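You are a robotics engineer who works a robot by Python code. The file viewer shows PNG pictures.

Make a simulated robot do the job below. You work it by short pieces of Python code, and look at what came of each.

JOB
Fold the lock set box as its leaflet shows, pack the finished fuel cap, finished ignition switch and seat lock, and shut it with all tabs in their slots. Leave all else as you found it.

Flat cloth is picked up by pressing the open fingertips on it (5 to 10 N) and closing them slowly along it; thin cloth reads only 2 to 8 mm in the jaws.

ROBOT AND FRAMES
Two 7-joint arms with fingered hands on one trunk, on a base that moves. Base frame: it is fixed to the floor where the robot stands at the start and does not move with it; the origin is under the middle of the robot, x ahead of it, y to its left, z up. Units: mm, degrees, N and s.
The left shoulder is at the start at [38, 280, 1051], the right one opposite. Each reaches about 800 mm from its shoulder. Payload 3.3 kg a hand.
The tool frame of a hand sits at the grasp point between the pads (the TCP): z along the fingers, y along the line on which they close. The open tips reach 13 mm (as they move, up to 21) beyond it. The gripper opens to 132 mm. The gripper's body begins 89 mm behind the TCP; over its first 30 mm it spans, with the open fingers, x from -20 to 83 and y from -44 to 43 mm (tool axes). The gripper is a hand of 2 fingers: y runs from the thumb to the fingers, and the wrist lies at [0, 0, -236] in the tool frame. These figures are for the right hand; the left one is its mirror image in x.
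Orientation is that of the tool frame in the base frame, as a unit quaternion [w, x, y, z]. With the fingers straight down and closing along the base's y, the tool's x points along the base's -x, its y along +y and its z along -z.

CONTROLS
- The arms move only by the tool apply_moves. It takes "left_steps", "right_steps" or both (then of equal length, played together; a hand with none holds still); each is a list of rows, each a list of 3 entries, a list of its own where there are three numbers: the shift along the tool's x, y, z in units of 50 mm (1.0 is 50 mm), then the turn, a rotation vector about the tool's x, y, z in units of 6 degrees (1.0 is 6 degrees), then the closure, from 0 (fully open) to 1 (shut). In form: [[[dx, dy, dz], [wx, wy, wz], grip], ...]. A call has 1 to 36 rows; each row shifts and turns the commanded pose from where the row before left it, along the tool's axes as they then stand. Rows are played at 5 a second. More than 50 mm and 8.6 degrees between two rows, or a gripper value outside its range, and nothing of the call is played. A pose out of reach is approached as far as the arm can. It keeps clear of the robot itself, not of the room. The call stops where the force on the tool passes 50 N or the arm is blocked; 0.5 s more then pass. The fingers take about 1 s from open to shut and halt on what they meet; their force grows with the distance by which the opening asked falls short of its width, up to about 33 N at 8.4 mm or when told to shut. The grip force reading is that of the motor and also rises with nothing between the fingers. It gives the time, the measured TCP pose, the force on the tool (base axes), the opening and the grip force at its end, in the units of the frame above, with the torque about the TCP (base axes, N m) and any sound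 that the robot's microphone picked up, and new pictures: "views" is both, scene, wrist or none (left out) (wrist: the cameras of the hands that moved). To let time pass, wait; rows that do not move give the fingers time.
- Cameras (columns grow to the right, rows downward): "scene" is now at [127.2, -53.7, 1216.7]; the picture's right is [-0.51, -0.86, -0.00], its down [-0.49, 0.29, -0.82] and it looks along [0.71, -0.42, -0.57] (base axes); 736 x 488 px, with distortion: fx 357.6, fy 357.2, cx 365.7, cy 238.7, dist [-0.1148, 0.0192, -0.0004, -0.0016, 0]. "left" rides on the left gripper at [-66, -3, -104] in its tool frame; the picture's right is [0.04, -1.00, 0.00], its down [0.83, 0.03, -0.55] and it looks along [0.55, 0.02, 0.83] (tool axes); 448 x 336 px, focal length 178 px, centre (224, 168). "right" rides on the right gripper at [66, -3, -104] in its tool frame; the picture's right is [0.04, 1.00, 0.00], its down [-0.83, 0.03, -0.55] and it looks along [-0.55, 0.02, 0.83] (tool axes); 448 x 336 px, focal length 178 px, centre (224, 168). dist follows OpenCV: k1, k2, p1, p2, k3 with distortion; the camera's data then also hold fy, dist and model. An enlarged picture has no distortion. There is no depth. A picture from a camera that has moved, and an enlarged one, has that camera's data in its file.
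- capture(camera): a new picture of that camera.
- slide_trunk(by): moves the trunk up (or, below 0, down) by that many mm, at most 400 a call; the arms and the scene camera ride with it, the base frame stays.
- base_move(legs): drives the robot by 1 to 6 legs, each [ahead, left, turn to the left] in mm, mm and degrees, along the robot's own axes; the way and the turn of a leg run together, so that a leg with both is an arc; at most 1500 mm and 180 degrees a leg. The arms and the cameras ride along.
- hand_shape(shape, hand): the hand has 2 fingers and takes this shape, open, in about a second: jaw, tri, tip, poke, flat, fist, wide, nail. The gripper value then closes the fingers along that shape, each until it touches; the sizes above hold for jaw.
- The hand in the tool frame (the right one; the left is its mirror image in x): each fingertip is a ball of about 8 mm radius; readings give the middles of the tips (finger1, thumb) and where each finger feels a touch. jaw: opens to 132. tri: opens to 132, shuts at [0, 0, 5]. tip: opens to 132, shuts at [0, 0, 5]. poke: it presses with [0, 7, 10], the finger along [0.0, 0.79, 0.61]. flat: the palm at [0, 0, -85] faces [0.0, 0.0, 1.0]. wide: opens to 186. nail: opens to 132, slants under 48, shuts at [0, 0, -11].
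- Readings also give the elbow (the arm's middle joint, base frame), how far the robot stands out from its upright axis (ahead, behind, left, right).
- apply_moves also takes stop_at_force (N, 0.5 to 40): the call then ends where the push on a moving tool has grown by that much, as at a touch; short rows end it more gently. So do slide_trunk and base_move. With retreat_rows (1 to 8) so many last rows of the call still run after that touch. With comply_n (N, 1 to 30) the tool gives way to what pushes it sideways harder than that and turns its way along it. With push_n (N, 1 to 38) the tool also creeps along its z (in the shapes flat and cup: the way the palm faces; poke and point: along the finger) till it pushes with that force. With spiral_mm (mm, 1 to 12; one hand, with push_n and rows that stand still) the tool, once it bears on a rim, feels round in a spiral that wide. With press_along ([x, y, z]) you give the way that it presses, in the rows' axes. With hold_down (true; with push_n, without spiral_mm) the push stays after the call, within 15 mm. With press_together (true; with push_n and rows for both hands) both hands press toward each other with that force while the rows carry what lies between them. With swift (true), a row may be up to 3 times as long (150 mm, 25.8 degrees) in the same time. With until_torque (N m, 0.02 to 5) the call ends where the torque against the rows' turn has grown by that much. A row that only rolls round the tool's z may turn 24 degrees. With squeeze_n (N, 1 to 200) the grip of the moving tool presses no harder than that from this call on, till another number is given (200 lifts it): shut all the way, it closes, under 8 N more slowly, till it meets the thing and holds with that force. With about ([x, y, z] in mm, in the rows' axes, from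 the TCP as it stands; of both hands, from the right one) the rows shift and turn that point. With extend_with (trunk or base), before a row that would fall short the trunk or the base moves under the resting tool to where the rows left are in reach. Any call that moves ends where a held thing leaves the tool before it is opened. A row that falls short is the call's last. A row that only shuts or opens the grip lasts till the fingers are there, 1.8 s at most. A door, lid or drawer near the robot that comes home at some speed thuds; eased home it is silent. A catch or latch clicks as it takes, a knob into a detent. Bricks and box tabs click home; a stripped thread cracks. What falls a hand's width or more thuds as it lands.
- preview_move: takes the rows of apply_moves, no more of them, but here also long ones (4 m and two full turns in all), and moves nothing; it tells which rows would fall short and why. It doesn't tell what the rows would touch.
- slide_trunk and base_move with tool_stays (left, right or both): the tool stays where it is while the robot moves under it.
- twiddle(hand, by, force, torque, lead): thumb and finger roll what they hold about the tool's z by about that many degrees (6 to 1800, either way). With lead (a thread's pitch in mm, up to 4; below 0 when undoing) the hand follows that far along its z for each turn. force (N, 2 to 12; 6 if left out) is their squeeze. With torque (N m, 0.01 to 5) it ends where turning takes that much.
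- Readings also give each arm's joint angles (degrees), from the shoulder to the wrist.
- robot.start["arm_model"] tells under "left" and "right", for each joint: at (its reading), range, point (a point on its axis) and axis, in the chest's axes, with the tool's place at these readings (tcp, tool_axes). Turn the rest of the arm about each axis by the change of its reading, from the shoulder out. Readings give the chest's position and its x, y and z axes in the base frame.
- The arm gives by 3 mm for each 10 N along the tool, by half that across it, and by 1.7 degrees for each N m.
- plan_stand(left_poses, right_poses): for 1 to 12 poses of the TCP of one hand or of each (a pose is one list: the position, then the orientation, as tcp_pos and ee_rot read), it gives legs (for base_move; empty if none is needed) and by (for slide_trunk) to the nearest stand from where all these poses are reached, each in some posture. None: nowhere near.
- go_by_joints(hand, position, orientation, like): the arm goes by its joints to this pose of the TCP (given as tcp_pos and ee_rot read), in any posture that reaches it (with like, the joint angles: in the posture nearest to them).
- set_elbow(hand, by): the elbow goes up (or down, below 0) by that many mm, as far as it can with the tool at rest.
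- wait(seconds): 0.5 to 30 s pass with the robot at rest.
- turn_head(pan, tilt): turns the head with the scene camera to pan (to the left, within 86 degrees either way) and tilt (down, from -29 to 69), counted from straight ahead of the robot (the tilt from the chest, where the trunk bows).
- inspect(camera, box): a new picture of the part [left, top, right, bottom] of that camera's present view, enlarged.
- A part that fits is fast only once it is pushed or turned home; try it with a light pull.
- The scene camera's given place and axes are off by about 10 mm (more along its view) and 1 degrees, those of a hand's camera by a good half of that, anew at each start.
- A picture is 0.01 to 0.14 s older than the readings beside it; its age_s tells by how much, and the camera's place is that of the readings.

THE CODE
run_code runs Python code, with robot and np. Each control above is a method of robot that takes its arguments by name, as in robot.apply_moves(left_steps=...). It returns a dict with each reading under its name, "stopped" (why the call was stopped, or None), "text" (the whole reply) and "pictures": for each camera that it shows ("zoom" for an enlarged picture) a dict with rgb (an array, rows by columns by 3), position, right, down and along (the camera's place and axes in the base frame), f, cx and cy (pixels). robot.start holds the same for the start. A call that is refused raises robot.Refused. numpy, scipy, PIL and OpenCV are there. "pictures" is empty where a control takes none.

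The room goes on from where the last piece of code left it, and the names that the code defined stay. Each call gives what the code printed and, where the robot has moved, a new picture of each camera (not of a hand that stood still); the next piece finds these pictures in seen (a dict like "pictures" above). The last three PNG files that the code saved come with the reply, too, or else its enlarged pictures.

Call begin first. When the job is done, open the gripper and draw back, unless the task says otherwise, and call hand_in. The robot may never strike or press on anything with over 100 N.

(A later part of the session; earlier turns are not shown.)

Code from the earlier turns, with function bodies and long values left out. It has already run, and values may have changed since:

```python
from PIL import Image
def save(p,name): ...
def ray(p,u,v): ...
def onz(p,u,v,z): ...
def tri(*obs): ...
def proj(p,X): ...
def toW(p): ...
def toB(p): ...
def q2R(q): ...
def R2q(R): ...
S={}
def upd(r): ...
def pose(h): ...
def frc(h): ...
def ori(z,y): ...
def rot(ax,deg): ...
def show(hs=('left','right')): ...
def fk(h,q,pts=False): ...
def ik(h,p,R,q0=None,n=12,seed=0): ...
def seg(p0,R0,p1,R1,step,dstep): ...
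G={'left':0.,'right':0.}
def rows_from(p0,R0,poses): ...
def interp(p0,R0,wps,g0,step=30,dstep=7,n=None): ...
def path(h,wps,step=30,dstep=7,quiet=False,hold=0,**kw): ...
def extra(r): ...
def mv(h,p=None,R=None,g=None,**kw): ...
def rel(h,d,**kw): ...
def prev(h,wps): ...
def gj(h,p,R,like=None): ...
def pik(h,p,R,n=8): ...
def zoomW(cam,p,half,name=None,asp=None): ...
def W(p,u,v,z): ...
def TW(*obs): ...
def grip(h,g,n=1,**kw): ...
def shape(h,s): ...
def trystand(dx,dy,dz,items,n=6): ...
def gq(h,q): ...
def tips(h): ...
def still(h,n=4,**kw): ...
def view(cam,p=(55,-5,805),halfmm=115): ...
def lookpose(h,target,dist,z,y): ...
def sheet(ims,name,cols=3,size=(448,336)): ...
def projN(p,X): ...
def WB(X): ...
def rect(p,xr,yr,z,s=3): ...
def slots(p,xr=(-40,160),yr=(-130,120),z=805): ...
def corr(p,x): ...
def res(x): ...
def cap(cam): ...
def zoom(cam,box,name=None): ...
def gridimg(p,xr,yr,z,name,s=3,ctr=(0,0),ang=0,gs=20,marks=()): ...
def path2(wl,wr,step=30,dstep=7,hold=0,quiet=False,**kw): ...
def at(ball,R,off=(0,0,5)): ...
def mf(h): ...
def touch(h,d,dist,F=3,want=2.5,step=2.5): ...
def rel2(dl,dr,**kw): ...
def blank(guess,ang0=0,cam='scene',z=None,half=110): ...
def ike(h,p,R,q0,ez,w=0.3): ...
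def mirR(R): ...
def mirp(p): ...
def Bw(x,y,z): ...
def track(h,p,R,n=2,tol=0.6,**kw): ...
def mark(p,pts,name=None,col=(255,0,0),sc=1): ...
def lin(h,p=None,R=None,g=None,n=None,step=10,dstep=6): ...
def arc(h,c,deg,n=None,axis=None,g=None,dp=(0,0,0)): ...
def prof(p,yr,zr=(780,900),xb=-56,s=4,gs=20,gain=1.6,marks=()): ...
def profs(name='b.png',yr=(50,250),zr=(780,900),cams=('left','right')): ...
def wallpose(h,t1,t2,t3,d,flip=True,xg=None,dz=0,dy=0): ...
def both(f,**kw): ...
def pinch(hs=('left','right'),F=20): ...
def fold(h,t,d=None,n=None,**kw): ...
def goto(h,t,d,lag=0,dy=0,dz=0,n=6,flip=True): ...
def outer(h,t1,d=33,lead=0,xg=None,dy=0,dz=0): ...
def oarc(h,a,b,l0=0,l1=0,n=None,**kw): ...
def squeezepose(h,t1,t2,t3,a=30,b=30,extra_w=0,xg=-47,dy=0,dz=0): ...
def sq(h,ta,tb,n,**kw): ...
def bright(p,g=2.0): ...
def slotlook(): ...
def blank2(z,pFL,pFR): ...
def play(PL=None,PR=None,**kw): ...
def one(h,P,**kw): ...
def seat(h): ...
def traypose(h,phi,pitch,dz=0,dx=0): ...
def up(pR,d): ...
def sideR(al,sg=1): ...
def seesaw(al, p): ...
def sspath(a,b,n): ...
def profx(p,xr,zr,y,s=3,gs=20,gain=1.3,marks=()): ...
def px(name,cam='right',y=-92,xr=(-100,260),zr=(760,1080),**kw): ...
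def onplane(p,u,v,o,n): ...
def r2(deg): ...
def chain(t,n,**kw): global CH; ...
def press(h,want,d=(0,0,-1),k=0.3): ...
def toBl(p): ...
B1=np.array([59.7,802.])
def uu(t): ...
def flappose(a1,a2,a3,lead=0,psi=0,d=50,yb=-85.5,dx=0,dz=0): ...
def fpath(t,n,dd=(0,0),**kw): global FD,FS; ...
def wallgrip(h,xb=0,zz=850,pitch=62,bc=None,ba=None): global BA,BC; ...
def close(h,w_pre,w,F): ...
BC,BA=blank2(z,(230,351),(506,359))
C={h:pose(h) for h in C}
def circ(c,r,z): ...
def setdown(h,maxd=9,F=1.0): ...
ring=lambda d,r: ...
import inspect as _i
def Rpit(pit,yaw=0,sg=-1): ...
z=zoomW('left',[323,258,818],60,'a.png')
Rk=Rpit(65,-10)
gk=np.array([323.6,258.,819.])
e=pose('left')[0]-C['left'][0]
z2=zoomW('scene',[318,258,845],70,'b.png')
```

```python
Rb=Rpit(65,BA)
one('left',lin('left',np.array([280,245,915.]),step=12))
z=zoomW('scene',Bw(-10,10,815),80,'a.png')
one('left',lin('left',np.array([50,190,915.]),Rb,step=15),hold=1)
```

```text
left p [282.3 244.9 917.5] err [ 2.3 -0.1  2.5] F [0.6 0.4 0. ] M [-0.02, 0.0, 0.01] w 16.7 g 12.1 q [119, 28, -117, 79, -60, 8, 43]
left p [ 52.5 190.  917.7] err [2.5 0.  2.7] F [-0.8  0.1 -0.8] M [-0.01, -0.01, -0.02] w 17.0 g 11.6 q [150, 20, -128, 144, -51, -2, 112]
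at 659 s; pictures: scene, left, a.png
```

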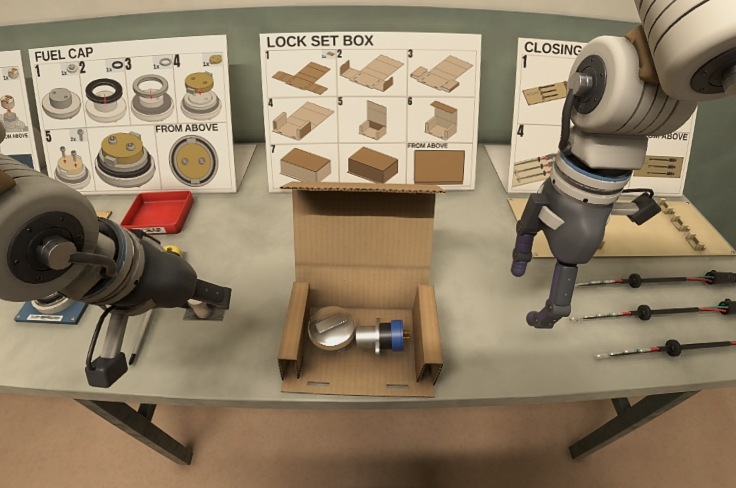

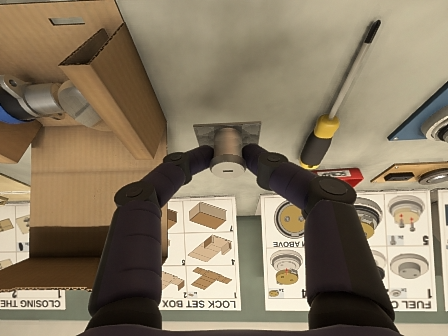

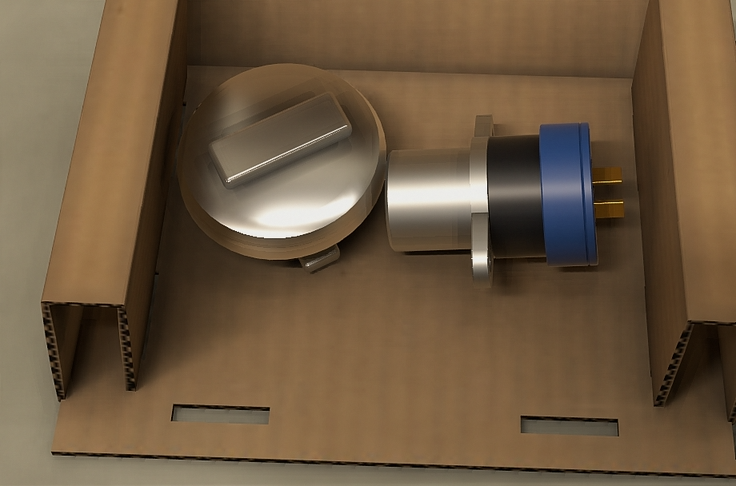

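```python
print('lug',toBl(W(z,310,272,805)),toBl(W(z,340,258,805)),'ear',toBl(W(z,482,283,824)),'capfront',toBl(W(z,280,260,825)),'slots',toBl(W(z,172,405,803)),toBl(W(z,270,407,803)),toBl(W(z,522,416,803)),toBl(W(z,618,418,803)),toBl(W(z,618,436,803)))
one('left',lin('left',np.array([50,100,915.]),Rb,step=12))
gb=Bw(-37,14,822)
one('left',lin('left',at(gb,Rb)+[0,0,80],Rb,step=12),hold=2)
z2=zoomW('scene',Bw(-10,10,835),100,'a.png')
```

```text
lug [-16.7  28.5 805. ] [-11.9  19.6 805. ] ear [-27.9 -23.5 824. ] capfront [-23.2  35.8 825. ] slots [-57.6  65.  803. ] [-57.3  36.7 803. ] [-57.5 -35.7 803. ] [-57.2 -63.3 803. ] [-62.3 -63.  803. ]
left p [ 52.  100.4 917.2] err [2.  0.4 2.2] F [ 0.4 -0.1 -0.4] M [0.02, 0.02, -0.01] w 17.0 g 11.7 q [145, 4, -116, 134, -54, 3, 123]
left p [ 30.   21.4 907.6] err [ 3.1 -0.4  1.1] F [ 0.4  0.  -1.2] M [-0.01, 0.02, 0.01] w 17.2 g 12.3 q [145, -11, -109, 124, -56, 8, 132]
at 663 s; pictures: scene, left, a.png
```

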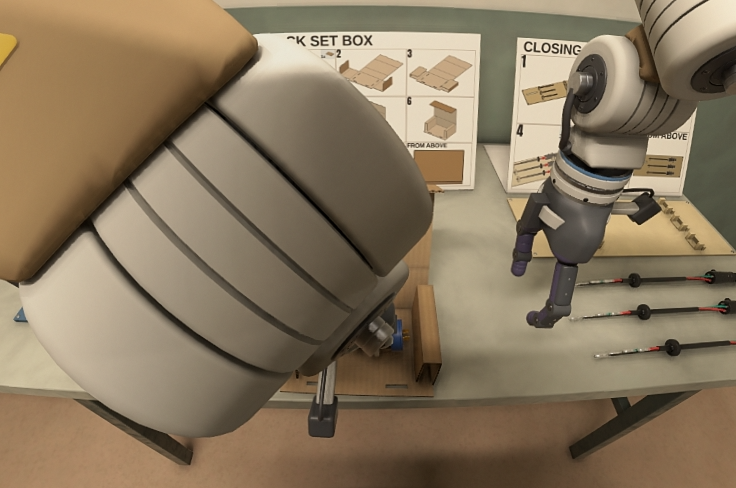

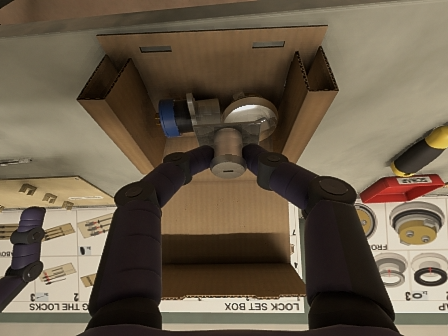

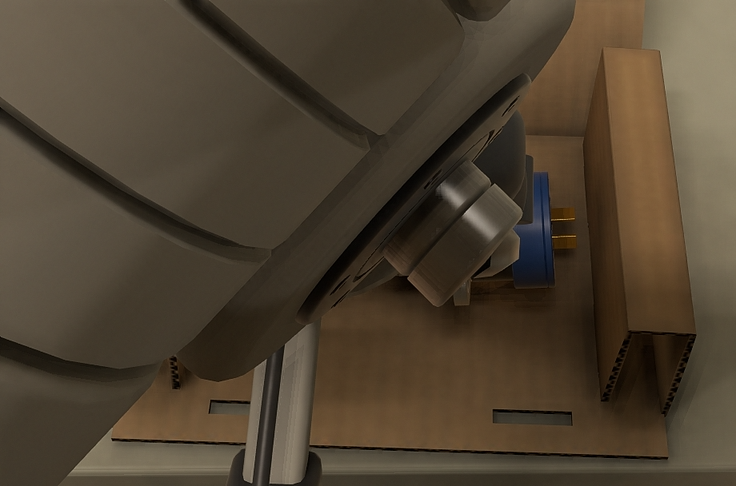

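```python
gb=Bw(-38.5,16,823.5)
e=pose('left')[0]-C['left'][0]
one('left',lin('left',at(gb,Rb)-e+[0,0,25],Rb,step=8),hold=2,stop_at_force=3)
e=pose('left')[0]-C['left'][0]
one('left',lin('left',at(gb,Rb)-e+[0,0,4],Rb,step=4),hold=3,stop_at_force=3)
print([toBl(t) for t in tips('left')])
z=zoomW('left',gb,110,'a.png')
```

```text
left p [ 24.8  23.4 853.9] err [ 2.5 -0.8  1.9] F [ 0.1  0.6 -0.1] M [0.04, -0.02, 0.0] w 17.2 g 12.5 q [125, -13, -106, 124, -72, -5, 134]
left p [ 26.3  24.9 833.9] err [3.3 0.3 3.8] F [ 0.4 -0.3 -0.8] M [0.02, -0.05, 0.0] w 17.2 g 11.8 q [121, -14, -108, 124, -73, -9, 134]
[array([-38. ,   0.6, 828.5]), array([-37.5,  32.2, 830.5])]
at 668 s; pictures: scene, left, a.png
```

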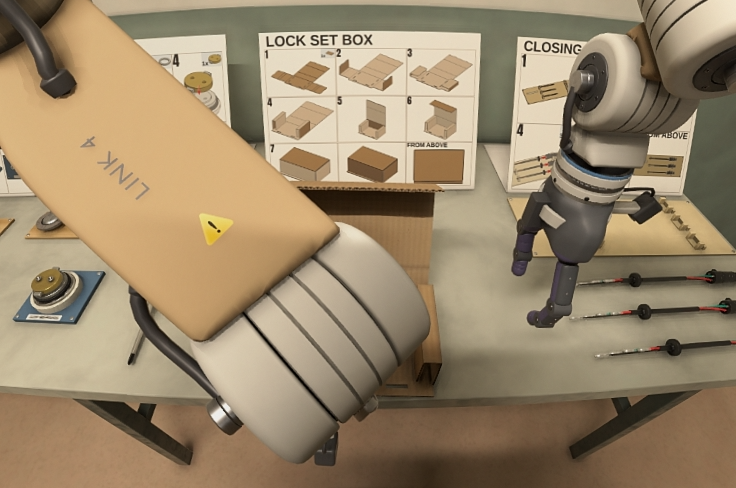

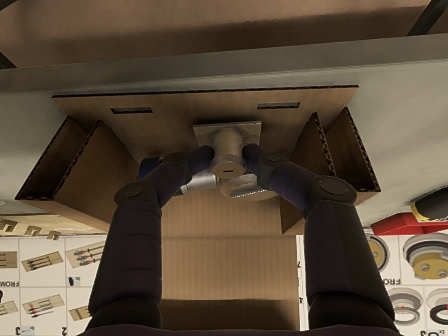

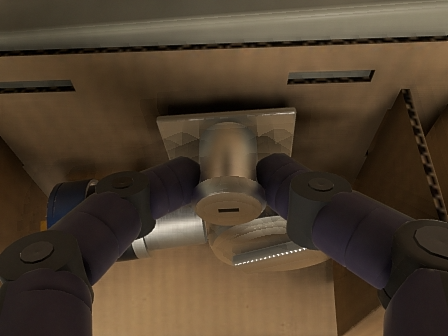

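```python
one('left',lin('left',C['left'][0]+[0,0,-3],n=2),hold=2)
setdown('left',maxd=8,F=0.6)
print([toBl(t) for t in tips('left')])
z=zoomW('left',gb,110,'a.png')
```

```text
left p [ 25.6  24.2 831.1] err [ 2.6 -0.4  4. ] F [ 0.3 -0.5  0.3] M [0.09, 0.02, 0.02] w 17.2 g 12.4 q [121, -14, -108, 123, -73, -9, 134]
left down [ 24.6  25.  829.4] [-0.5 -2.3  0.8]
[array([-39.6,   0.6, 823.9]), array([-39.3,  32.3, 826.1])]
at 670 s; pictures: scene, left, a.png
```

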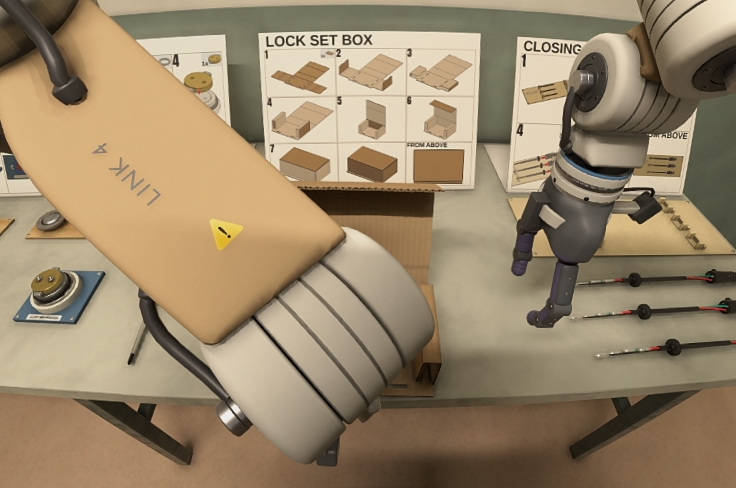

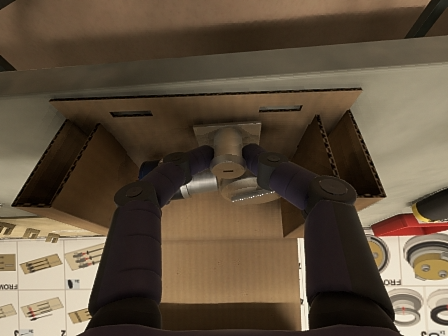

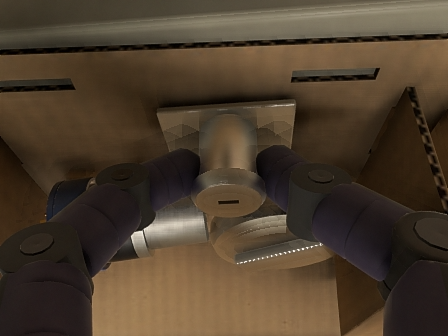

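```python
one('left',lin('left',g=1-32/132,n=2),hold=6)
one('left',lin('left',C['left'][0]+[-3,0,22],step=4),stop_at_force=3)
one('left',lin('left',C['left'][0]+[0,0,55],step=10),stop_at_force=5)
z=zoomW('left',gb,110,'b.png')
one('left',lin('left',np.array([70,190,915.]),Rpit(80,BA),step=14))
z2=zoomW('scene',Bw(-10,0,825),100,'a.png')
```

```text
left p [ 24.6  25.5 829.1] err [1.7 0.9 3. ] F [-0.1 -1.3  0.3] M [0.03, 0.01, 0.0] w 32.6 g 0.0 q [120, -14, -108, 123, -73, -9, 134]
left p [ 22.1  24.8 850.3] err [2.2 0.2 2.2] F [0.4 0.3 0. ] M [0.04, 0.0, 0.02] w 32.6 g 0.0 q [124, -13, -106, 125, -73, -6, 134]
left p [ 22.1  26.6 905.6] err [2.1 2.  2.5] F [0.5 0.5 0.3] M [-0.03, -0.03, -0.02] w 32.6 g 0.0 q [134, -9, -100, 125, -70, 5, 132]
left p [ 72.1 190.1 918. ] err [2.1 0.1 3. ] F [ 0.2  0.3 -0.5] M [0.02, -0.02, 0.01] w 32.6 g 0.1 q [133, 28, -112, 124, -69, 17, 91]
at 681 s; pictures: scene, left, b.png, a.png
```

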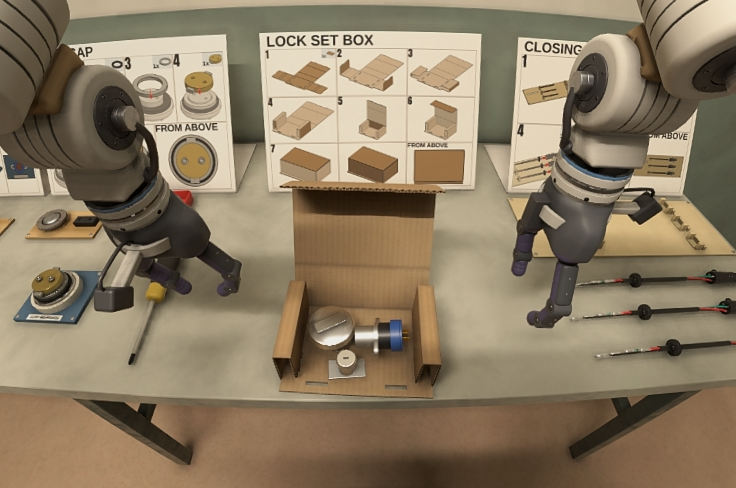

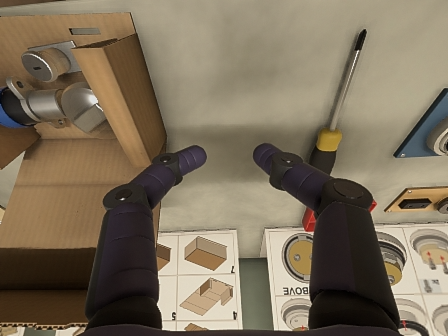

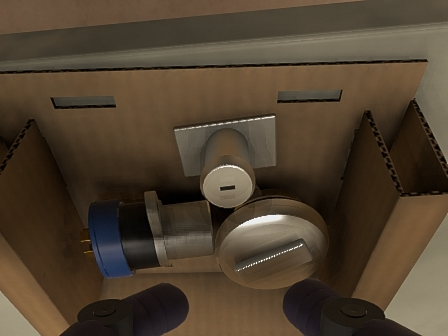

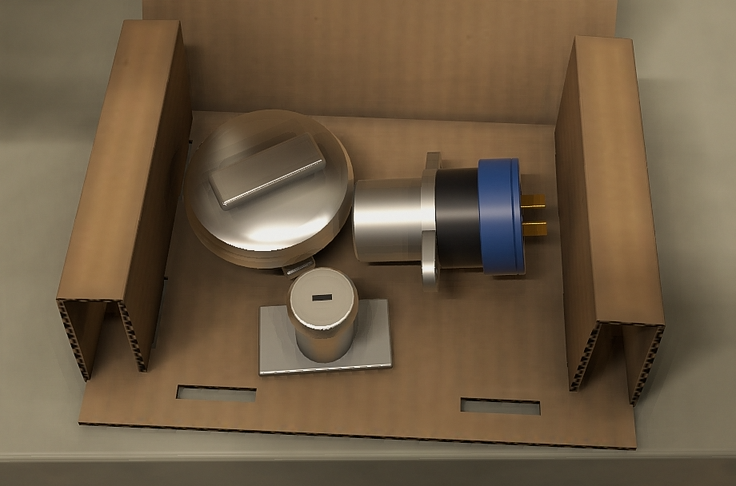

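```python
print(blank2(z2,(79,422),(637,447)))
```

```text
front edge 192.64714293875062 [64.3  8.4] -2.343528716938866
(array([64.3,  8.4]), np.float64(-2.343528716938866))
at 681 s; pictures: none, as the robot has not moved
```

```python
BC,BA=np.array([64.3,8.4]),-2.34
Image.fromarray(prof(z2,(-120,120),(785,885),xb=-56.3,s=4,gs=10)).save('a.png')
for n,(u,v) in dict(LoT=(57,299),LiT=(123,302),RiT=(597,322),RoT=(664,324)).items(): print(n,toBl(W(z2,u,v,866.5)))
for n,(u,v) in dict(LoB=(86,380),LiB=(146,372),RiB=(574,390),RoB=(634,404)).items(): print(n,toBl(W(z2,u,v,803)))
for n,(u,v) in dict(LoTb=(124,19),LiTb=(180,20),RiTb=(576,36),RoTb=(632,39)).items(): print(n,toBl(W(z2,u,v,866.5)))
for n,(u,v) in dict(p1=(260,374),p2=(393,366)).items(): print(n,toBl(W(z2,u,v,805)))
```

```text
LoT [-57.1  95.6 866.5]
LiT [-57.2  74.4 866.5]
RiT [-57.1 -75.9 866.5]
RoT [-56.8 -97.  866.5]
LoB [-56.4  97.  803. ]
LiB [-52.6  76.3 803. ]
RiB [-52.4 -75.9 803. ]
RoB [-56.4 -96.7 803. ]
LoTb [ 55.6  95.7 866.5]
LiTb [ 56.2  74.4 866.5]
RiTb [ 55.5 -76.3 866.5]
RoTb [ 55.1 -97.4 866.5]
p1 [-52.4  35.4 805. ]
p2 [-47.4 -11.6 805. ]
at 681 s; pictures: a.png
```

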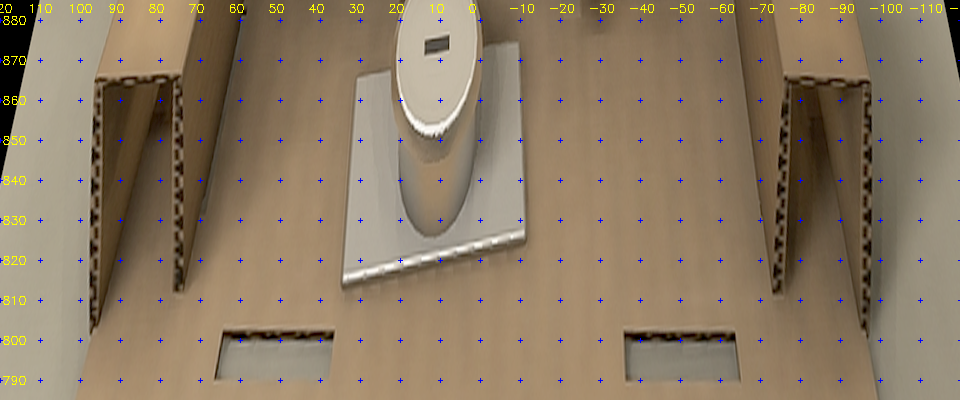

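```python
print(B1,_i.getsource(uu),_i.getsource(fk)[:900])
def lidpose(a1,a2,lead=0,d=95,yb=-85.5,dx=0,dz=0,psi=0):
    t=a1+a2;p=B1+66*uu(a1)+d*uu(t)+[dx,dz]
    R=sideR(t+lead);R=rot(R[:,1],-psi)@R
    return Bw(p[0],yb,p[1])-R[:,2]*5,R
def RL(tilt,th=0):
    a=np.radians(tilt);return rot([0,0,1],BA)@rot([0,1,0],th)@ori([0,-np.sin(a),-np.cos(a)],[-1,0,0])
print(toW(np.array(S['chest position'])))
qr=np.array(S['right_joint angles']);ql=np.array(S['left_joint angles'])
for sh in (0,100):
  print('shift',sh)
  q=np.array([60,60,-60,110,0,-60,0.])
  for a1,a2,ld in [(61,0,0),(90,0,10),(90,30,15),(90,65,10)]:
    p,R=lidpose(a1,a2,ld)
    best=None
    for q7 in (-120,-40,40,120):
        qq,e=ike('right',p+[sh,0,0],R,np.r_[q[:6],q7],1000)
        if best is None or e<best[1]-0.05:best=(qq,e)
    print('R',a1,a2,np.round(p),np.round(best[0]).astype(int),round(best[1],1))
  for p,R in [(Bw(-25,88,880),RL(35)),(Bw(-25,40,935),RL(35,25)),(Bw(-45,40,885),RL(35,0))]:
    qq,e=ike('left',p+[sh,0,0],R,ql,1120);print('L',np.round(p),np.round(qq).astype(int),round(e,1))
```

```text
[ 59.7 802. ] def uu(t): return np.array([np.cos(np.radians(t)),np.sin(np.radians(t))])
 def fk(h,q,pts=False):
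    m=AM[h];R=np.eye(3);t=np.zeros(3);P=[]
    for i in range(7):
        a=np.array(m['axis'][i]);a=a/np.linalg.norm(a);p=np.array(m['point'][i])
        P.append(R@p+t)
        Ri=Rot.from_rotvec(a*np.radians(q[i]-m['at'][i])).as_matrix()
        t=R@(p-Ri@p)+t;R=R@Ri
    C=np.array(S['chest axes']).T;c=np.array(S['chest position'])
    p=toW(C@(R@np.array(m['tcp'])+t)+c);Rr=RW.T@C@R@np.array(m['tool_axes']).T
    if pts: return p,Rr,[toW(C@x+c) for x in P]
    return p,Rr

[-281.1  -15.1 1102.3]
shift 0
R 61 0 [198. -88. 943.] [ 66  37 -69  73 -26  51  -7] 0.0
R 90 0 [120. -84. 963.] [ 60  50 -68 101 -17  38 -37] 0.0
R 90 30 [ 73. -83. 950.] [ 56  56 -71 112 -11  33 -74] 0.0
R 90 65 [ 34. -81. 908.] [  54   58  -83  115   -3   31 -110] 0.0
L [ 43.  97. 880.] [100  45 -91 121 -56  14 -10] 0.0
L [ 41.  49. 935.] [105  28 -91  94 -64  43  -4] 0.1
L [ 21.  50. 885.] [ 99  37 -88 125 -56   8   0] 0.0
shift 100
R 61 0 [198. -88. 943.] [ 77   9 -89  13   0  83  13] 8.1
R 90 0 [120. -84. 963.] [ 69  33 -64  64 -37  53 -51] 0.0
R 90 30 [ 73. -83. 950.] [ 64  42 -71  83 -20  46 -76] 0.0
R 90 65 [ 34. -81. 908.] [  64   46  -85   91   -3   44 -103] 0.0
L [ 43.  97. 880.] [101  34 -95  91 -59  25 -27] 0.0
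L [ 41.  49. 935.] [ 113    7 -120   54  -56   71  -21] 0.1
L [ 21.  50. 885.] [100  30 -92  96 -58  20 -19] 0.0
at 681 s; pictures: none, as the robot has not moved
```

```python
p,R=lidpose(61,0,0,yb=-165)
qt,e=ike('right',p,R,np.array([66,37,-69,73,-26,51,-7.]),1020);print(p,qt,e)
q0=np.array(S['right_joint angles'])
for s in np.linspace(0,1,9):
    q=q0+(qt-q0)*s;a,b,P=fk('right',q,True)
    cam=a+b@np.array([66,0,-104.])
    print(round(s,2),'tcp',np.round(a),'z',np.round(b[:,2],2).tolist(),'cam',np.round(cam),'wrist',np.round(P[5]),'elbow',np.round(P[3]))
```

```text
[ 195.  -167.1  942.8] [ 67.7  45.4 -72.   69.  -26.7  62.8  -8.4] 0.008233427438948391
0.0 tcp [  62. -184.  927.] z [0.0, 0.0, -1.0] cam [  60. -250. 1031.] wrist [  62. -184. 1163.] elbow [ -42. -365. 1280.]
0.12 tcp [  53. -133.  921.] z [-0.14, 0.22, -0.97] cam [  65. -220. 1007.] wrist [  85. -185. 1149.] elbow [ -23. -379. 1246.]
0.25 tcp [ 52. -92. 927.] z [-0.24, 0.42, -0.87] cam [  71. -196.  990.] wrist [ 109. -193. 1133.] elbow [ -11. -395. 1210.]
0.38 tcp [ 61. -65. 940.] z [-0.31, 0.61, -0.73] cam [  82. -181.  977.] wrist [ 134. -209. 1113.] elbow [  -4. -409. 1173.]
0.5 tcp [ 81. -54. 954.] z [-0.32, 0.76, -0.57] cam [  96. -175.  966.] wrist [ 156. -233. 1088.] elbow [  -4. -424. 1136.]
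0.62 tcp [108. -59. 964.] z [-0.28, 0.87, -0.4] cam [ 114. -182.  952.] wrist [ 175. -265. 1058.] elbow [ -10. -439. 1101.]
0.75 tcp [139. -81. 966.] z [-0.21, 0.95, -0.24] cam [ 132. -200.  935.] wrist [ 188. -305. 1022.] elbow [ -21. -453. 1068.]
0.88 tcp [ 170. -118.  959.] z [-0.09, 0.99, -0.1] cam [ 148. -229.  912.] wrist [ 192. -352.  983.] elbow [ -37. -468. 1039.]
1.0 tcp [ 195. -167.  943.] z [0.04, 1.0, -0.0] cam [ 159. -270.  885.] wrist [ 185. -403.  943.] elbow [ -58. -481. 1014.]
at 681 s; pictures: none, as the robot has not moved
```

```python
WP=[];q=q0.copy()
for s,pp,ez in [(0.25,[80,-190,950],1210),(0.5,[110,-190,960],1140),(0.75,[150,-185,955],1075),(1,p,1030)]:
    a,b=fk('right',q0+(qt-q0)*s)
    if s==1:b=R
    qn,e=ike('right',np.array(pp,float),b,q,ez,w=1)
    dev=[fk('right',q+(qn-q)*u)[0] for u in (0.25,0.5,0.75)]
    print(s,np.round(qn),round(e,2),np.round(dev).tolist());WP.append((np.array(pp,float),b,qn));q=qn
```

```text
0.25 [ 121.   35. -108.   93.  -70.   48.  -22.] 0.08 [[65.0, -181.0, 931.0], [69.0, -181.0, 937.0], [74.0, -184.0, 943.0]]
0.5 [ 107.   38. -102.   71.  -72.   65.  -38.] 0.28 [[85.0, -187.0, 952.0], [92.0, -185.0, 955.0], [100.0, -186.0, 957.0]]
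0.75 [ 90.  43. -91.  64. -53.  73. -28.] 0.21 [[120.0, -183.0, 959.0], [130.0, -180.0, 958.0], [140.0, -181.0, 957.0]]
1 [ 73.  47. -90.  71.   1.  64.  11.] 0.02 [[165.0, -177.0, 942.0], [178.0, -171.0, 936.0], [188.0, -167.0, 936.0]]
at 681 s; pictures: none, as the robot has not moved
```

```python
for pp,b,qn in WP:
    r=gj('right',pp,b,qn)
    if r['stopped']:print(r['stopped']);break
C={h:pose(h) for h in C}
one('right',lin('right',*lidpose(61,0,0,yb=-165),g=1-40/132),hold=3)
px('a.png',y=-92,xr=(0,260),zr=(780,1040))
```

```text
right p [  81.1 -190.   950.1] z [-0.25, 0.43, -0.87] y [-0.96, -0.02, 0.26] F [-0.8  0.7  0.3] w 52.9 g 0.1 q [125, 35, -113, 94, -64, 50, -20]
right p [ 110.5 -190.4  959.3] z [-0.32, 0.76, -0.57] y [-0.91, -0.08, 0.41] F [ 0.4  0.  -0.3] w 52.9 g 0.1 q [107, 39, -101, 73, -71, 64, -36]
right p [ 150.6 -185.1  955.8] z [-0.22, 0.95, -0.24] y [-0.88, -0.08, 0.47] F [ 0.2 -1.   0. ] w 52.9 g 0.1 q [90, 43, -91, 65, -54, 73, -28]
right p [ 193.3 -166.8  943.2] z [0.04, 1.0, 0.0] y [-0.87, 0.04, 0.48] F [ 0.  -0.1 -0.1] w 52.9 g 0.1 q [73, 48, -88, 73, -1, 62, 9]
right p [ 196.9 -166.7  941.7] err [ 1.9  0.4 -1.1] F [-0.1  0.2  0.1] M [0.04, 0.01, -0.02] w 39.2 g 0.0 q [73, 47, -88, 72, -1, 63, 9]
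at 688 s; pictures: scene, right, a.png
```

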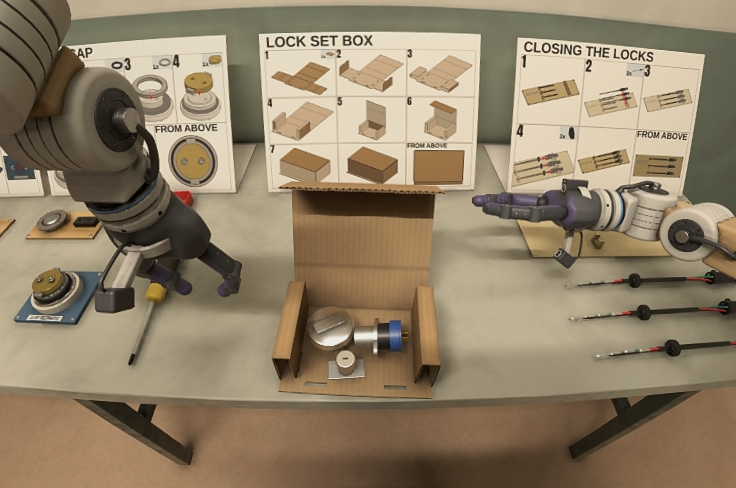

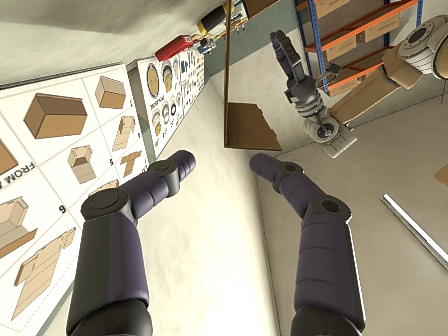

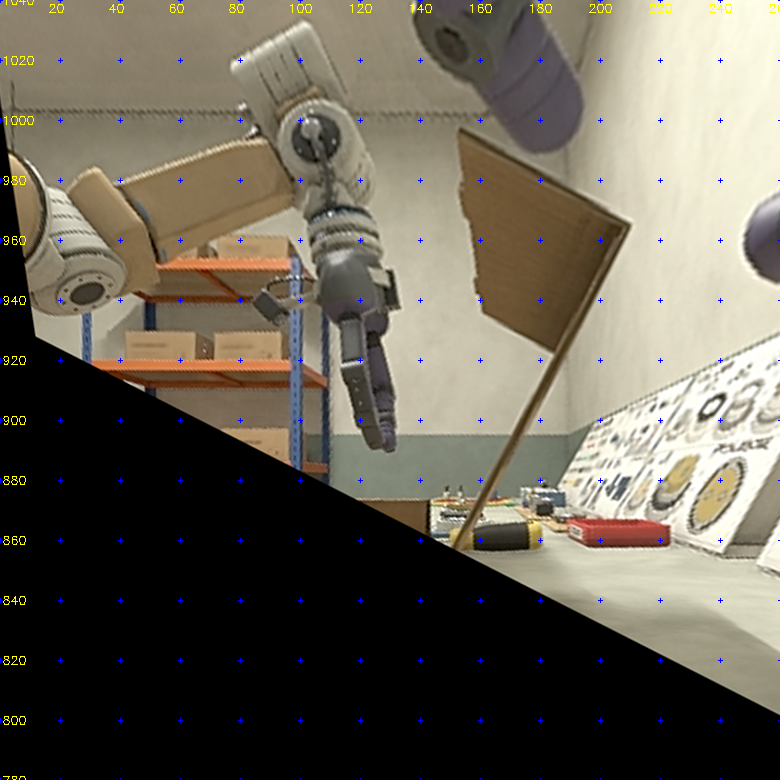

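```python
one('left',lin('left',Bw(-20,135,930),RL(35),g=1,step=12),hold=2,squeeze_n=8)
one('left',lin('left',at(Bw(-22,86,886),RL(35)),RL(35),step=8),hold=2,stop_at_force=4)
print([toBl(t) for t in tips('left')])
z=zoomW('scene',Bw(-20,80,870),70,'a.png')
```

```text
left p [ 48.6 143.1 929.3] err [-1.2 -1.  -0.7] F [-0.2  0.2  0. ] M [0.01, 0.01, 0.01] w 0.1 g 7.8 q [125, 52, -113, 122, -46, 29, -11]
left p [ 45.7  98.4 889.7] err [-0.2  0.4 -0.4] F [-0.3  0.2 -0.1] M [-0.0, 0.01, -0.03] w 0.1 g 8.2 q [117, 44, -112, 123, -41, 18, -7]
[array([-29.5,  86.5, 885.3]), array([-16.4,  87.2, 887. ])]
at 695 s; pictures: scene, left, a.png
```

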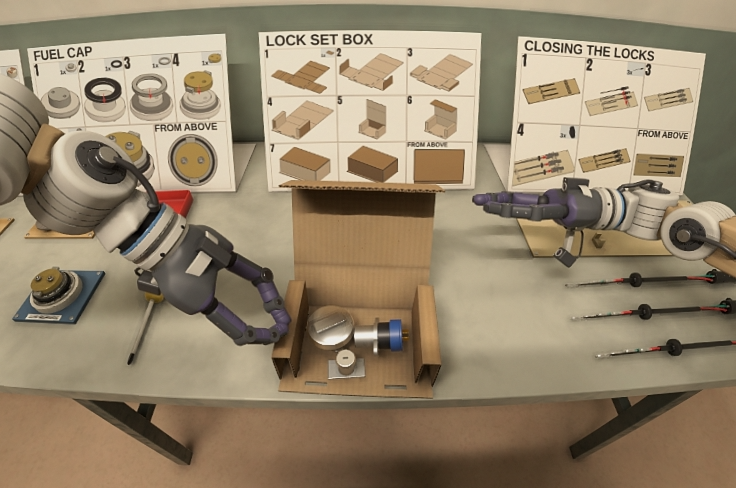

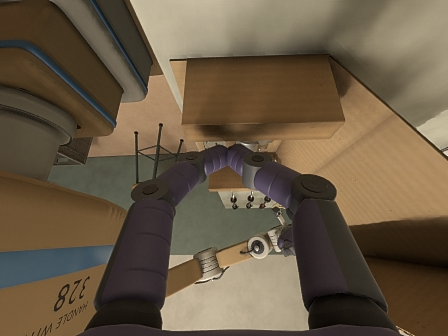

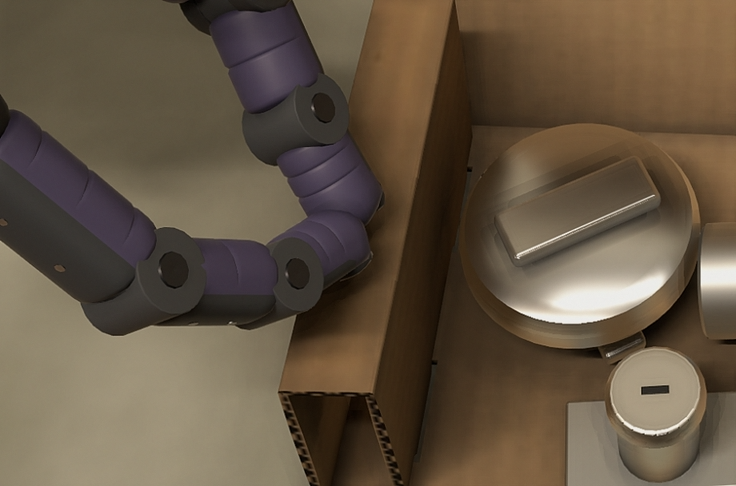

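```python
touch('left',[0,0,-1],16,F=2,want=3)
press('left',9)
one('right',lin('right',*lidpose(61.3,0,0,d=92,yb=-125),step=10),hold=1)
one('right',lin('right',*lidpose(61.3,0,0,d=92,yb=-85),step=6),hold=2,stop_at_force=3)
z=zoomW('scene',Bw(130,-85,945),60,'a.png')
```

```text
> stopped in row 6 (left hand): the force on the tool changed by as much as was asked; the commanded pose now lies on the row's line, as far along as the tool got
left touch F [1.3 1.2 3.1] tips [array([ 38.6,  94.9, 877.3]), array([ 51.7,  95.1, 879. ])] [[0.3, 11.7, 4.0], [-0.6, -9.0, 4.8]]
left press [ 1.1 -0.   7.8] [array([ 38.7,  94.9, 877.1]), array([ 51.8,  95.1, 878.8])]
right p [ 195.8 -126.7  939.5] err [ 1.4  0.3 -1.1] F [ 0.2 -0.2 -0.6] M [-0.05, -0.01, 0.01] w 39.5 g 0.0 q [72, 44, -88, 75, -1, 57, 8]
right p [198.  -86.8 939.9] err [ 1.9  0.3 -0.7] F [ 0.3 -0.1 -0.3] M [0.01, 0.01, 0.0] w 39.5 g 0.1 q [72, 39, -87, 75, -2, 52, 8]
at 707 s; pictures: scene, right, left, a.png
```

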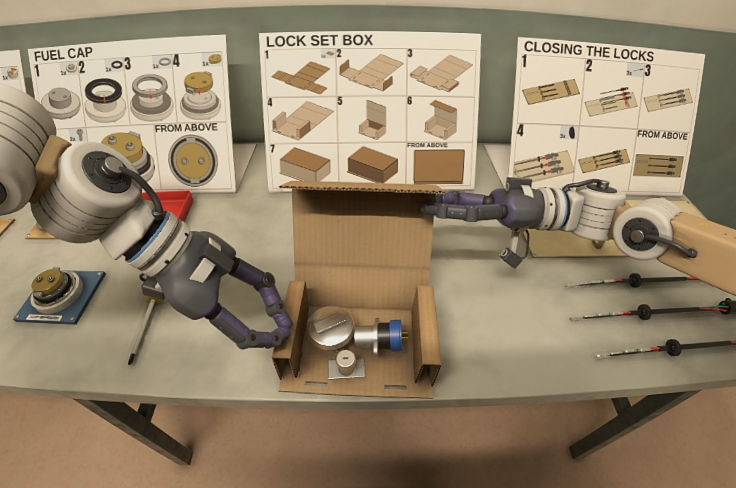

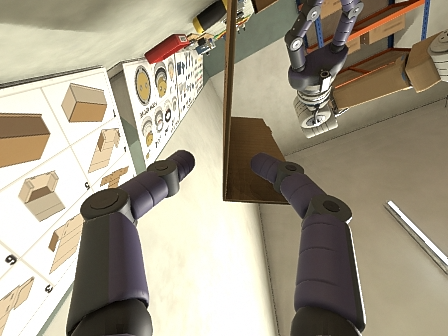

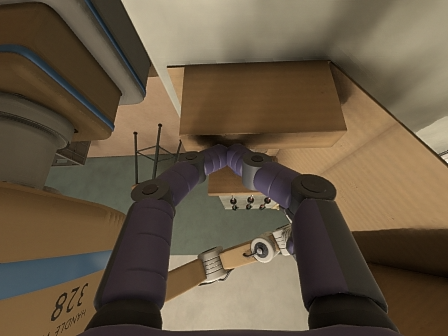

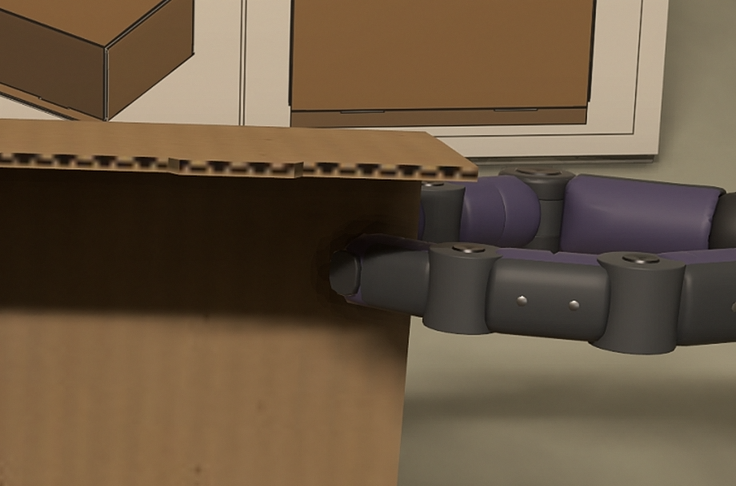

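```python
one('right',lin('right',*lidpose(61.3,0,0,d=92,yb=-85,dx=-1.2,dz=0.4),g=1-14/132,n=2),hold=5,quiet=True)
pinch(('right',),25)
LS=np.array([61.3,0,0.]);LD=np.array([-1.2,0.4])
def lpath(t,n,dd=None,**kw):
    global LS,LD
    t=np.array(t,float);dd=LD if dd is None else np.array(dd,float);P=[]
    for i in range(1,n+1):
        s=LS+(t-LS)*i/n;e=LD+(dd-LD)*i/n;P.append(lidpose(*s,d=92,yb=-85,dx=e[0],dz=e[1])+(G['right'],))
    LS,LD=t,dd;r=one('right',P,hold=3,**kw);print('left',mf('left'));return r
lpath([75,13,7],8)
lpath([86,26,14],8)
px('a.png',y=-92,xr=(-40,220),zr=(780,1040))
```

```text
right pinch 0.8 25.4 [[-0.3, 2.4, 4.3], [-0.5, -1.4, 3.9]] [0.2 0.3 0.1]
right p [140.2 -84.1 957.8] err [ 0.8  0.6 -0.3] F [1.5 0.5 1.4] M [0.05, 0.09, -0.05] w 0.8 g 25.0 q [76, 49, -94, 96, 5, 41, -23]
left [ 0.8 -1.3  7.6]
right p [ 89.8 -82.6 954.2] err [0.6 0.1 0.7] F [0.3 1.  3.6] M [0.03, 0.14, 0.0] w 0.8 g 25.1 q [78, 55, -102, 109, 10, 34, -55]
left [ 0.9 -1.2  7.4]
at 715 s; pictures: scene, right, a.png
```

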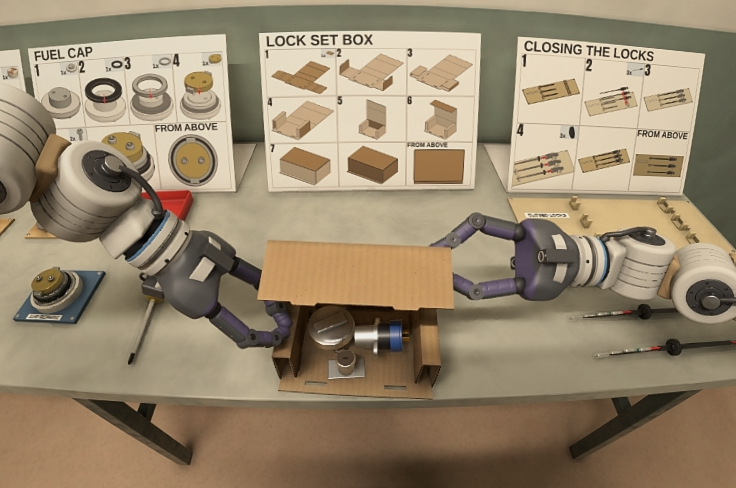

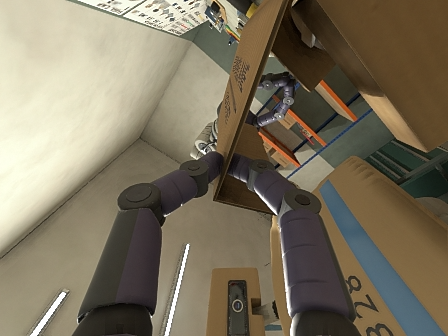

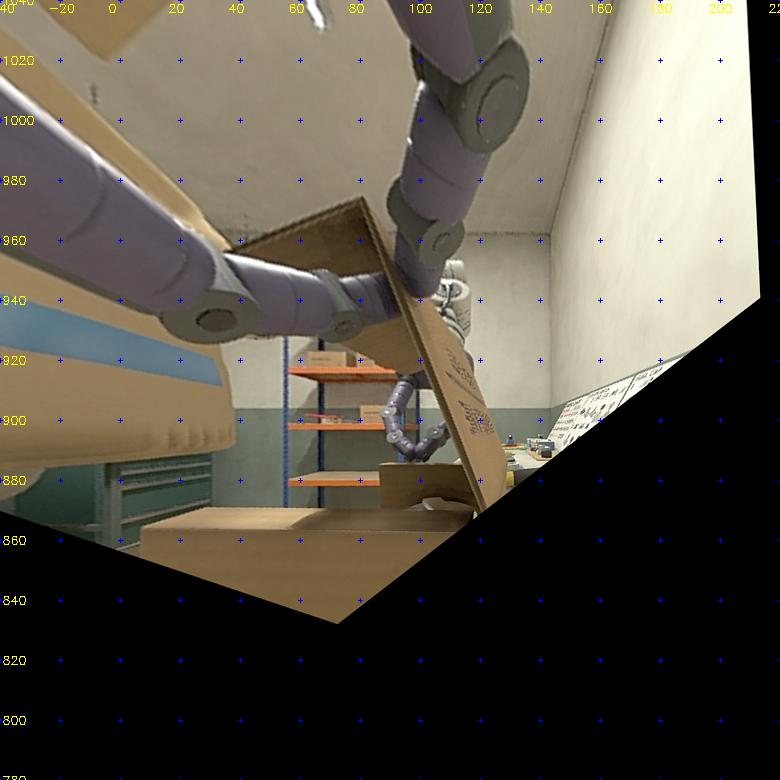

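```python
lpath([88,32,15],5)
one('left',lin('left',C['left'][0]+[0,0,6],n=3),hold=1)
one('left',lin('left',C['left'][0]+[0,55,8],step=10),hold=1)
print('right',mf('right'))
lpath([89,48,15],8)
px('a.png',y=-92,xr=(-40,220),zr=(780,1040))
```

```text
right p [ 76.2 -80.8 948.1] err [0.8 1.3 0.1] F [0.5 1.2 1.5] M [0.02, 0.1, 0.02] w 0.8 g 25.2 q [78, 56, -104, 111, 11, 33, -66]
left [ 1.  -1.2  7. ]
left p [ 45.1  97.5 883.7] err [-1.   0.1 -3.8] F [-0.3 -0.2  0.5] M [0.03, 0.02, 0.0] w 0.1 g 7.7 q [117, 44, -114, 123, -40, 17, -7]
left p [ 45.3 152.2 892.9] err [-0.8 -0.2 -2.6] F [0.3 0.2 0.1] M [0.03, 0.01, -0.01] w 0.1 g 7.9 q [120, 54, -115, 123, -44, 24, -15]
right [0.5 1.2 1.5]
right p [ 55.4 -79.5 929.2] err [ 2.4  1.7 -1.9] F [0.  0.4 1.4] M [0.03, 0.09, 0.02] w 0.8 g 24.6 q [77, 56, -109, 114, 14, 31, -87]
left [0.2 0.2 0. ]
at 722 s; pictures: scene, right, left, a.png
```

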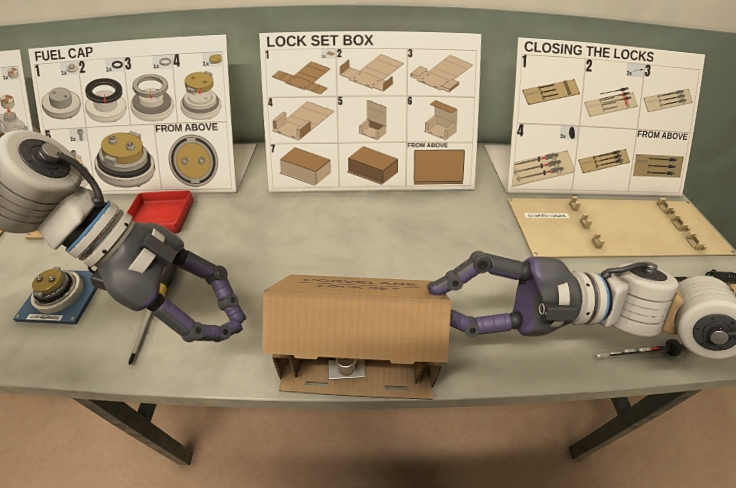

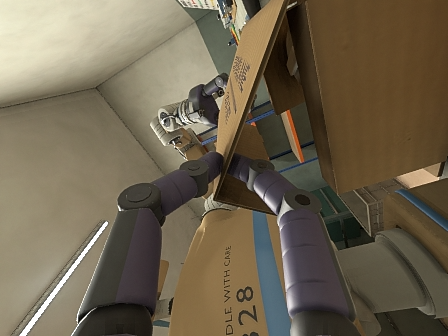

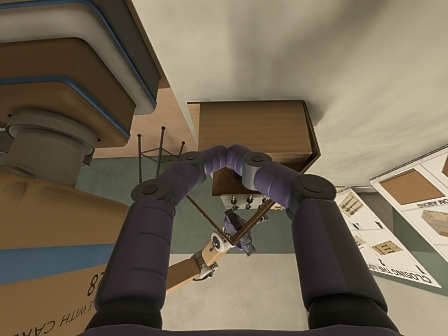

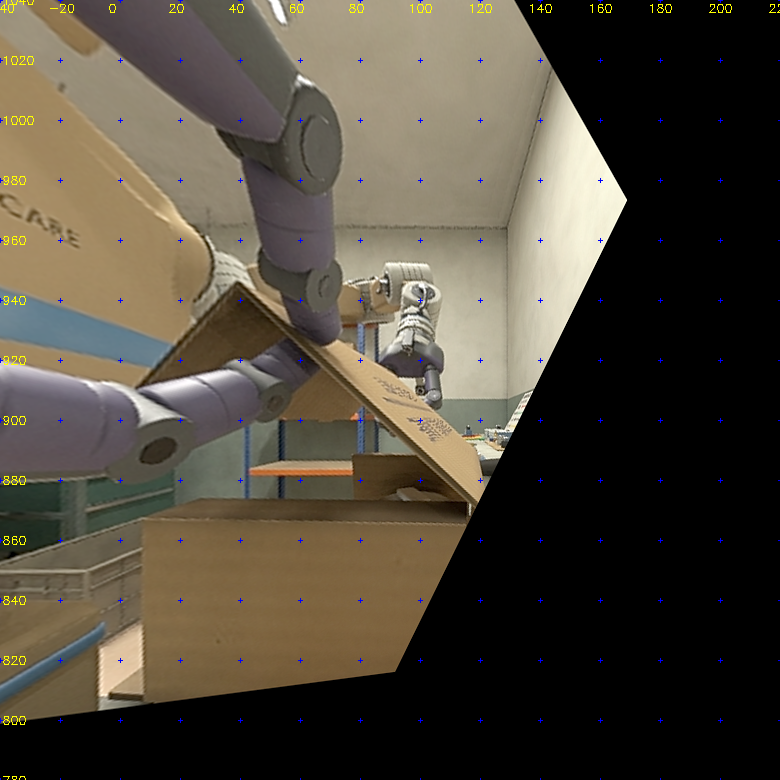

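```python
lpath([89.5,63.5,13],8,dd=(-2,1.5))
def lidtop(th,d=98,y=35,off=12,a1=90,tilt=35,dx=0):
    t=180-th;n=np.array([np.sin(np.radians(th)),np.cos(np.radians(th))])
    p=B1+66*uu(a1)+d*uu(t)+off*n;R=RL(tilt,th)
    return at(Bw(p[0]+dx,y,p[1]),R),R
one('left',lin('left',np.array([55,160,960.]),RL(35,15),step=12),hold=1)
one('left',lin('left',*lidtop(27,off=32),step=12),hold=2,stop_at_force=4)
print([toBl(t) for t in tips('left')],[toBl(t) for t in tips('right')])
px('a.png',y=-88,xr=(-40,220),zr=(780,1040))
```

```text
right p [ 41.4 -80.9 909.5] err [ 4.5 -0.3 -1.8] F [0.9 2.5 1.5] M [0.0, 0.05, -0.02] w 0.8 g 25.1 q [75, 56, -112, 115, 16, 30, -105]
left [-0.3 -0.3 -0.3]
left p [ 55.4 161.7 957. ] err [ 0.4  1.7 -3. ] F [-0.5  0.9 -0.6] M [-0.02, -0.02, 0.02] w 0.1 g 8.5 q [126, 45, -115, 104, -53, 50, -13]
left p [ 55.9  46.3 941. ] err [ 1.3 -0.4 -3.7] F [ 0.3 -0.1 -0. ] M [-0.03, -0.01, 0.0] w 0.1 g 7.7 q [114, 25, -107, 91, -49, 53, 1]
[array([-18.4,  34.8, 940.4]), array([ -6. ,  35.4, 935.9])] [array([-22.9, -86.1, 901.6]), array([-19. , -86.1, 915.2])]
at 732 s; pictures: scene, right, left, a.png
```

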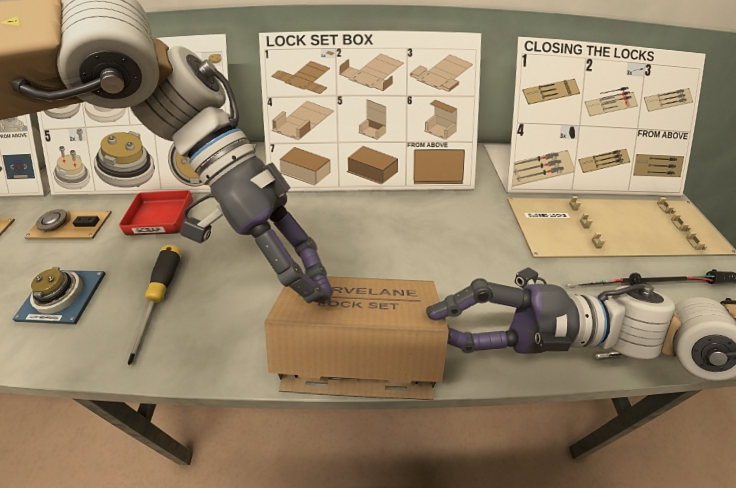

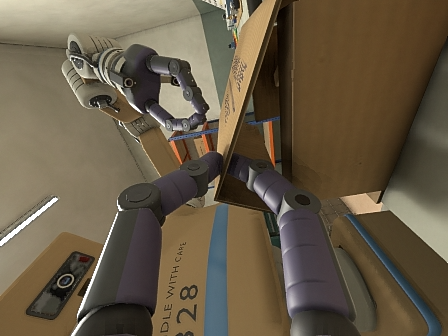

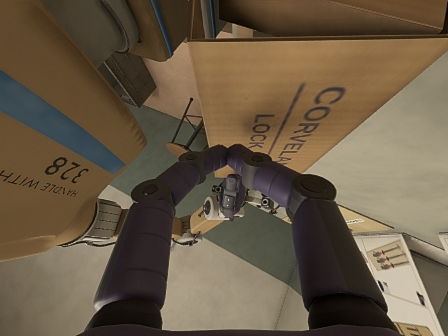

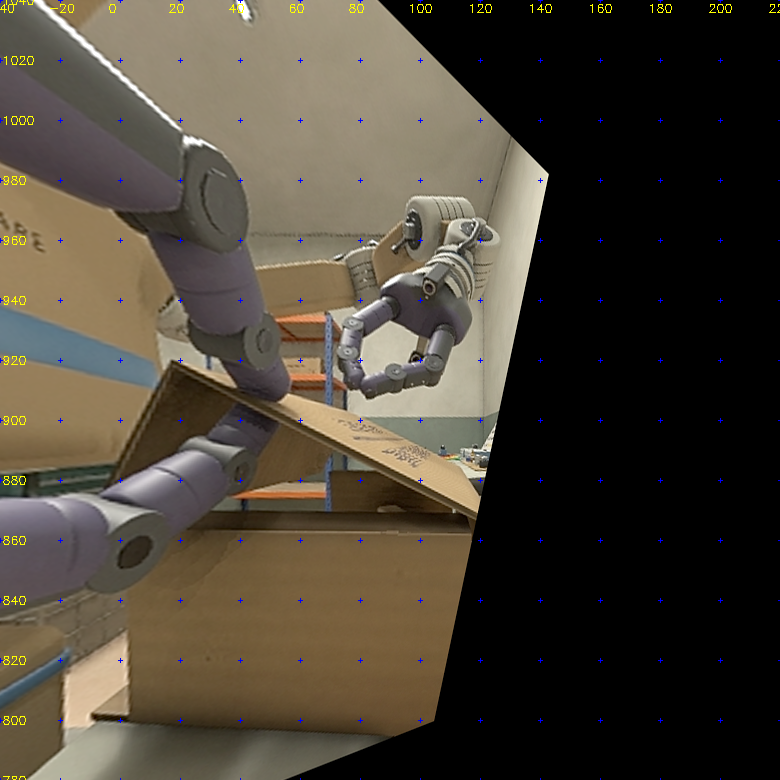

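```python
n=np.array([np.sin(np.radians(27)),0,np.cos(np.radians(27))])
one('left',lin('left',C['left'][0]-n*14,step=5),hold=2,stop_at_force=2)
for i in range(5):
    one('left',lin('left',C['left'][0]-n*1.5,n=1),hold=4,quiet=True)
    print(mf('left'),S.get('left_touch'))
    if mf('left')@n>0.9:break
print([toBl(t) for t in tips('left')])
```

```text
left p [ 48.8  45.7 929.8] err [ 0.5 -1.  -2.4] F [-0.  -0.  -0.7] M [0.0, 0.03, 0.02] w 0.1 g 7.9 q [114, 26, -109, 94, -46, 51, 2]
[ 0.1  0.1 -0. ] [[0.3, 11.7, 4.0], [-0.6, -9.0, 4.8]]
[ 0.2 -0.2  0.6] [[0.3, 11.7, 4.0], [-0.6, -9.0, 4.8]]
[1.2 0.6 2.4] [[0.3, 11.7, 4.0], [-0.6, -9.0, 4.8]]
[array([-28.8,  35.4, 924.3]), array([-16.4,  36.1, 919.8])]
at 737 s; pictures: scene, left
```

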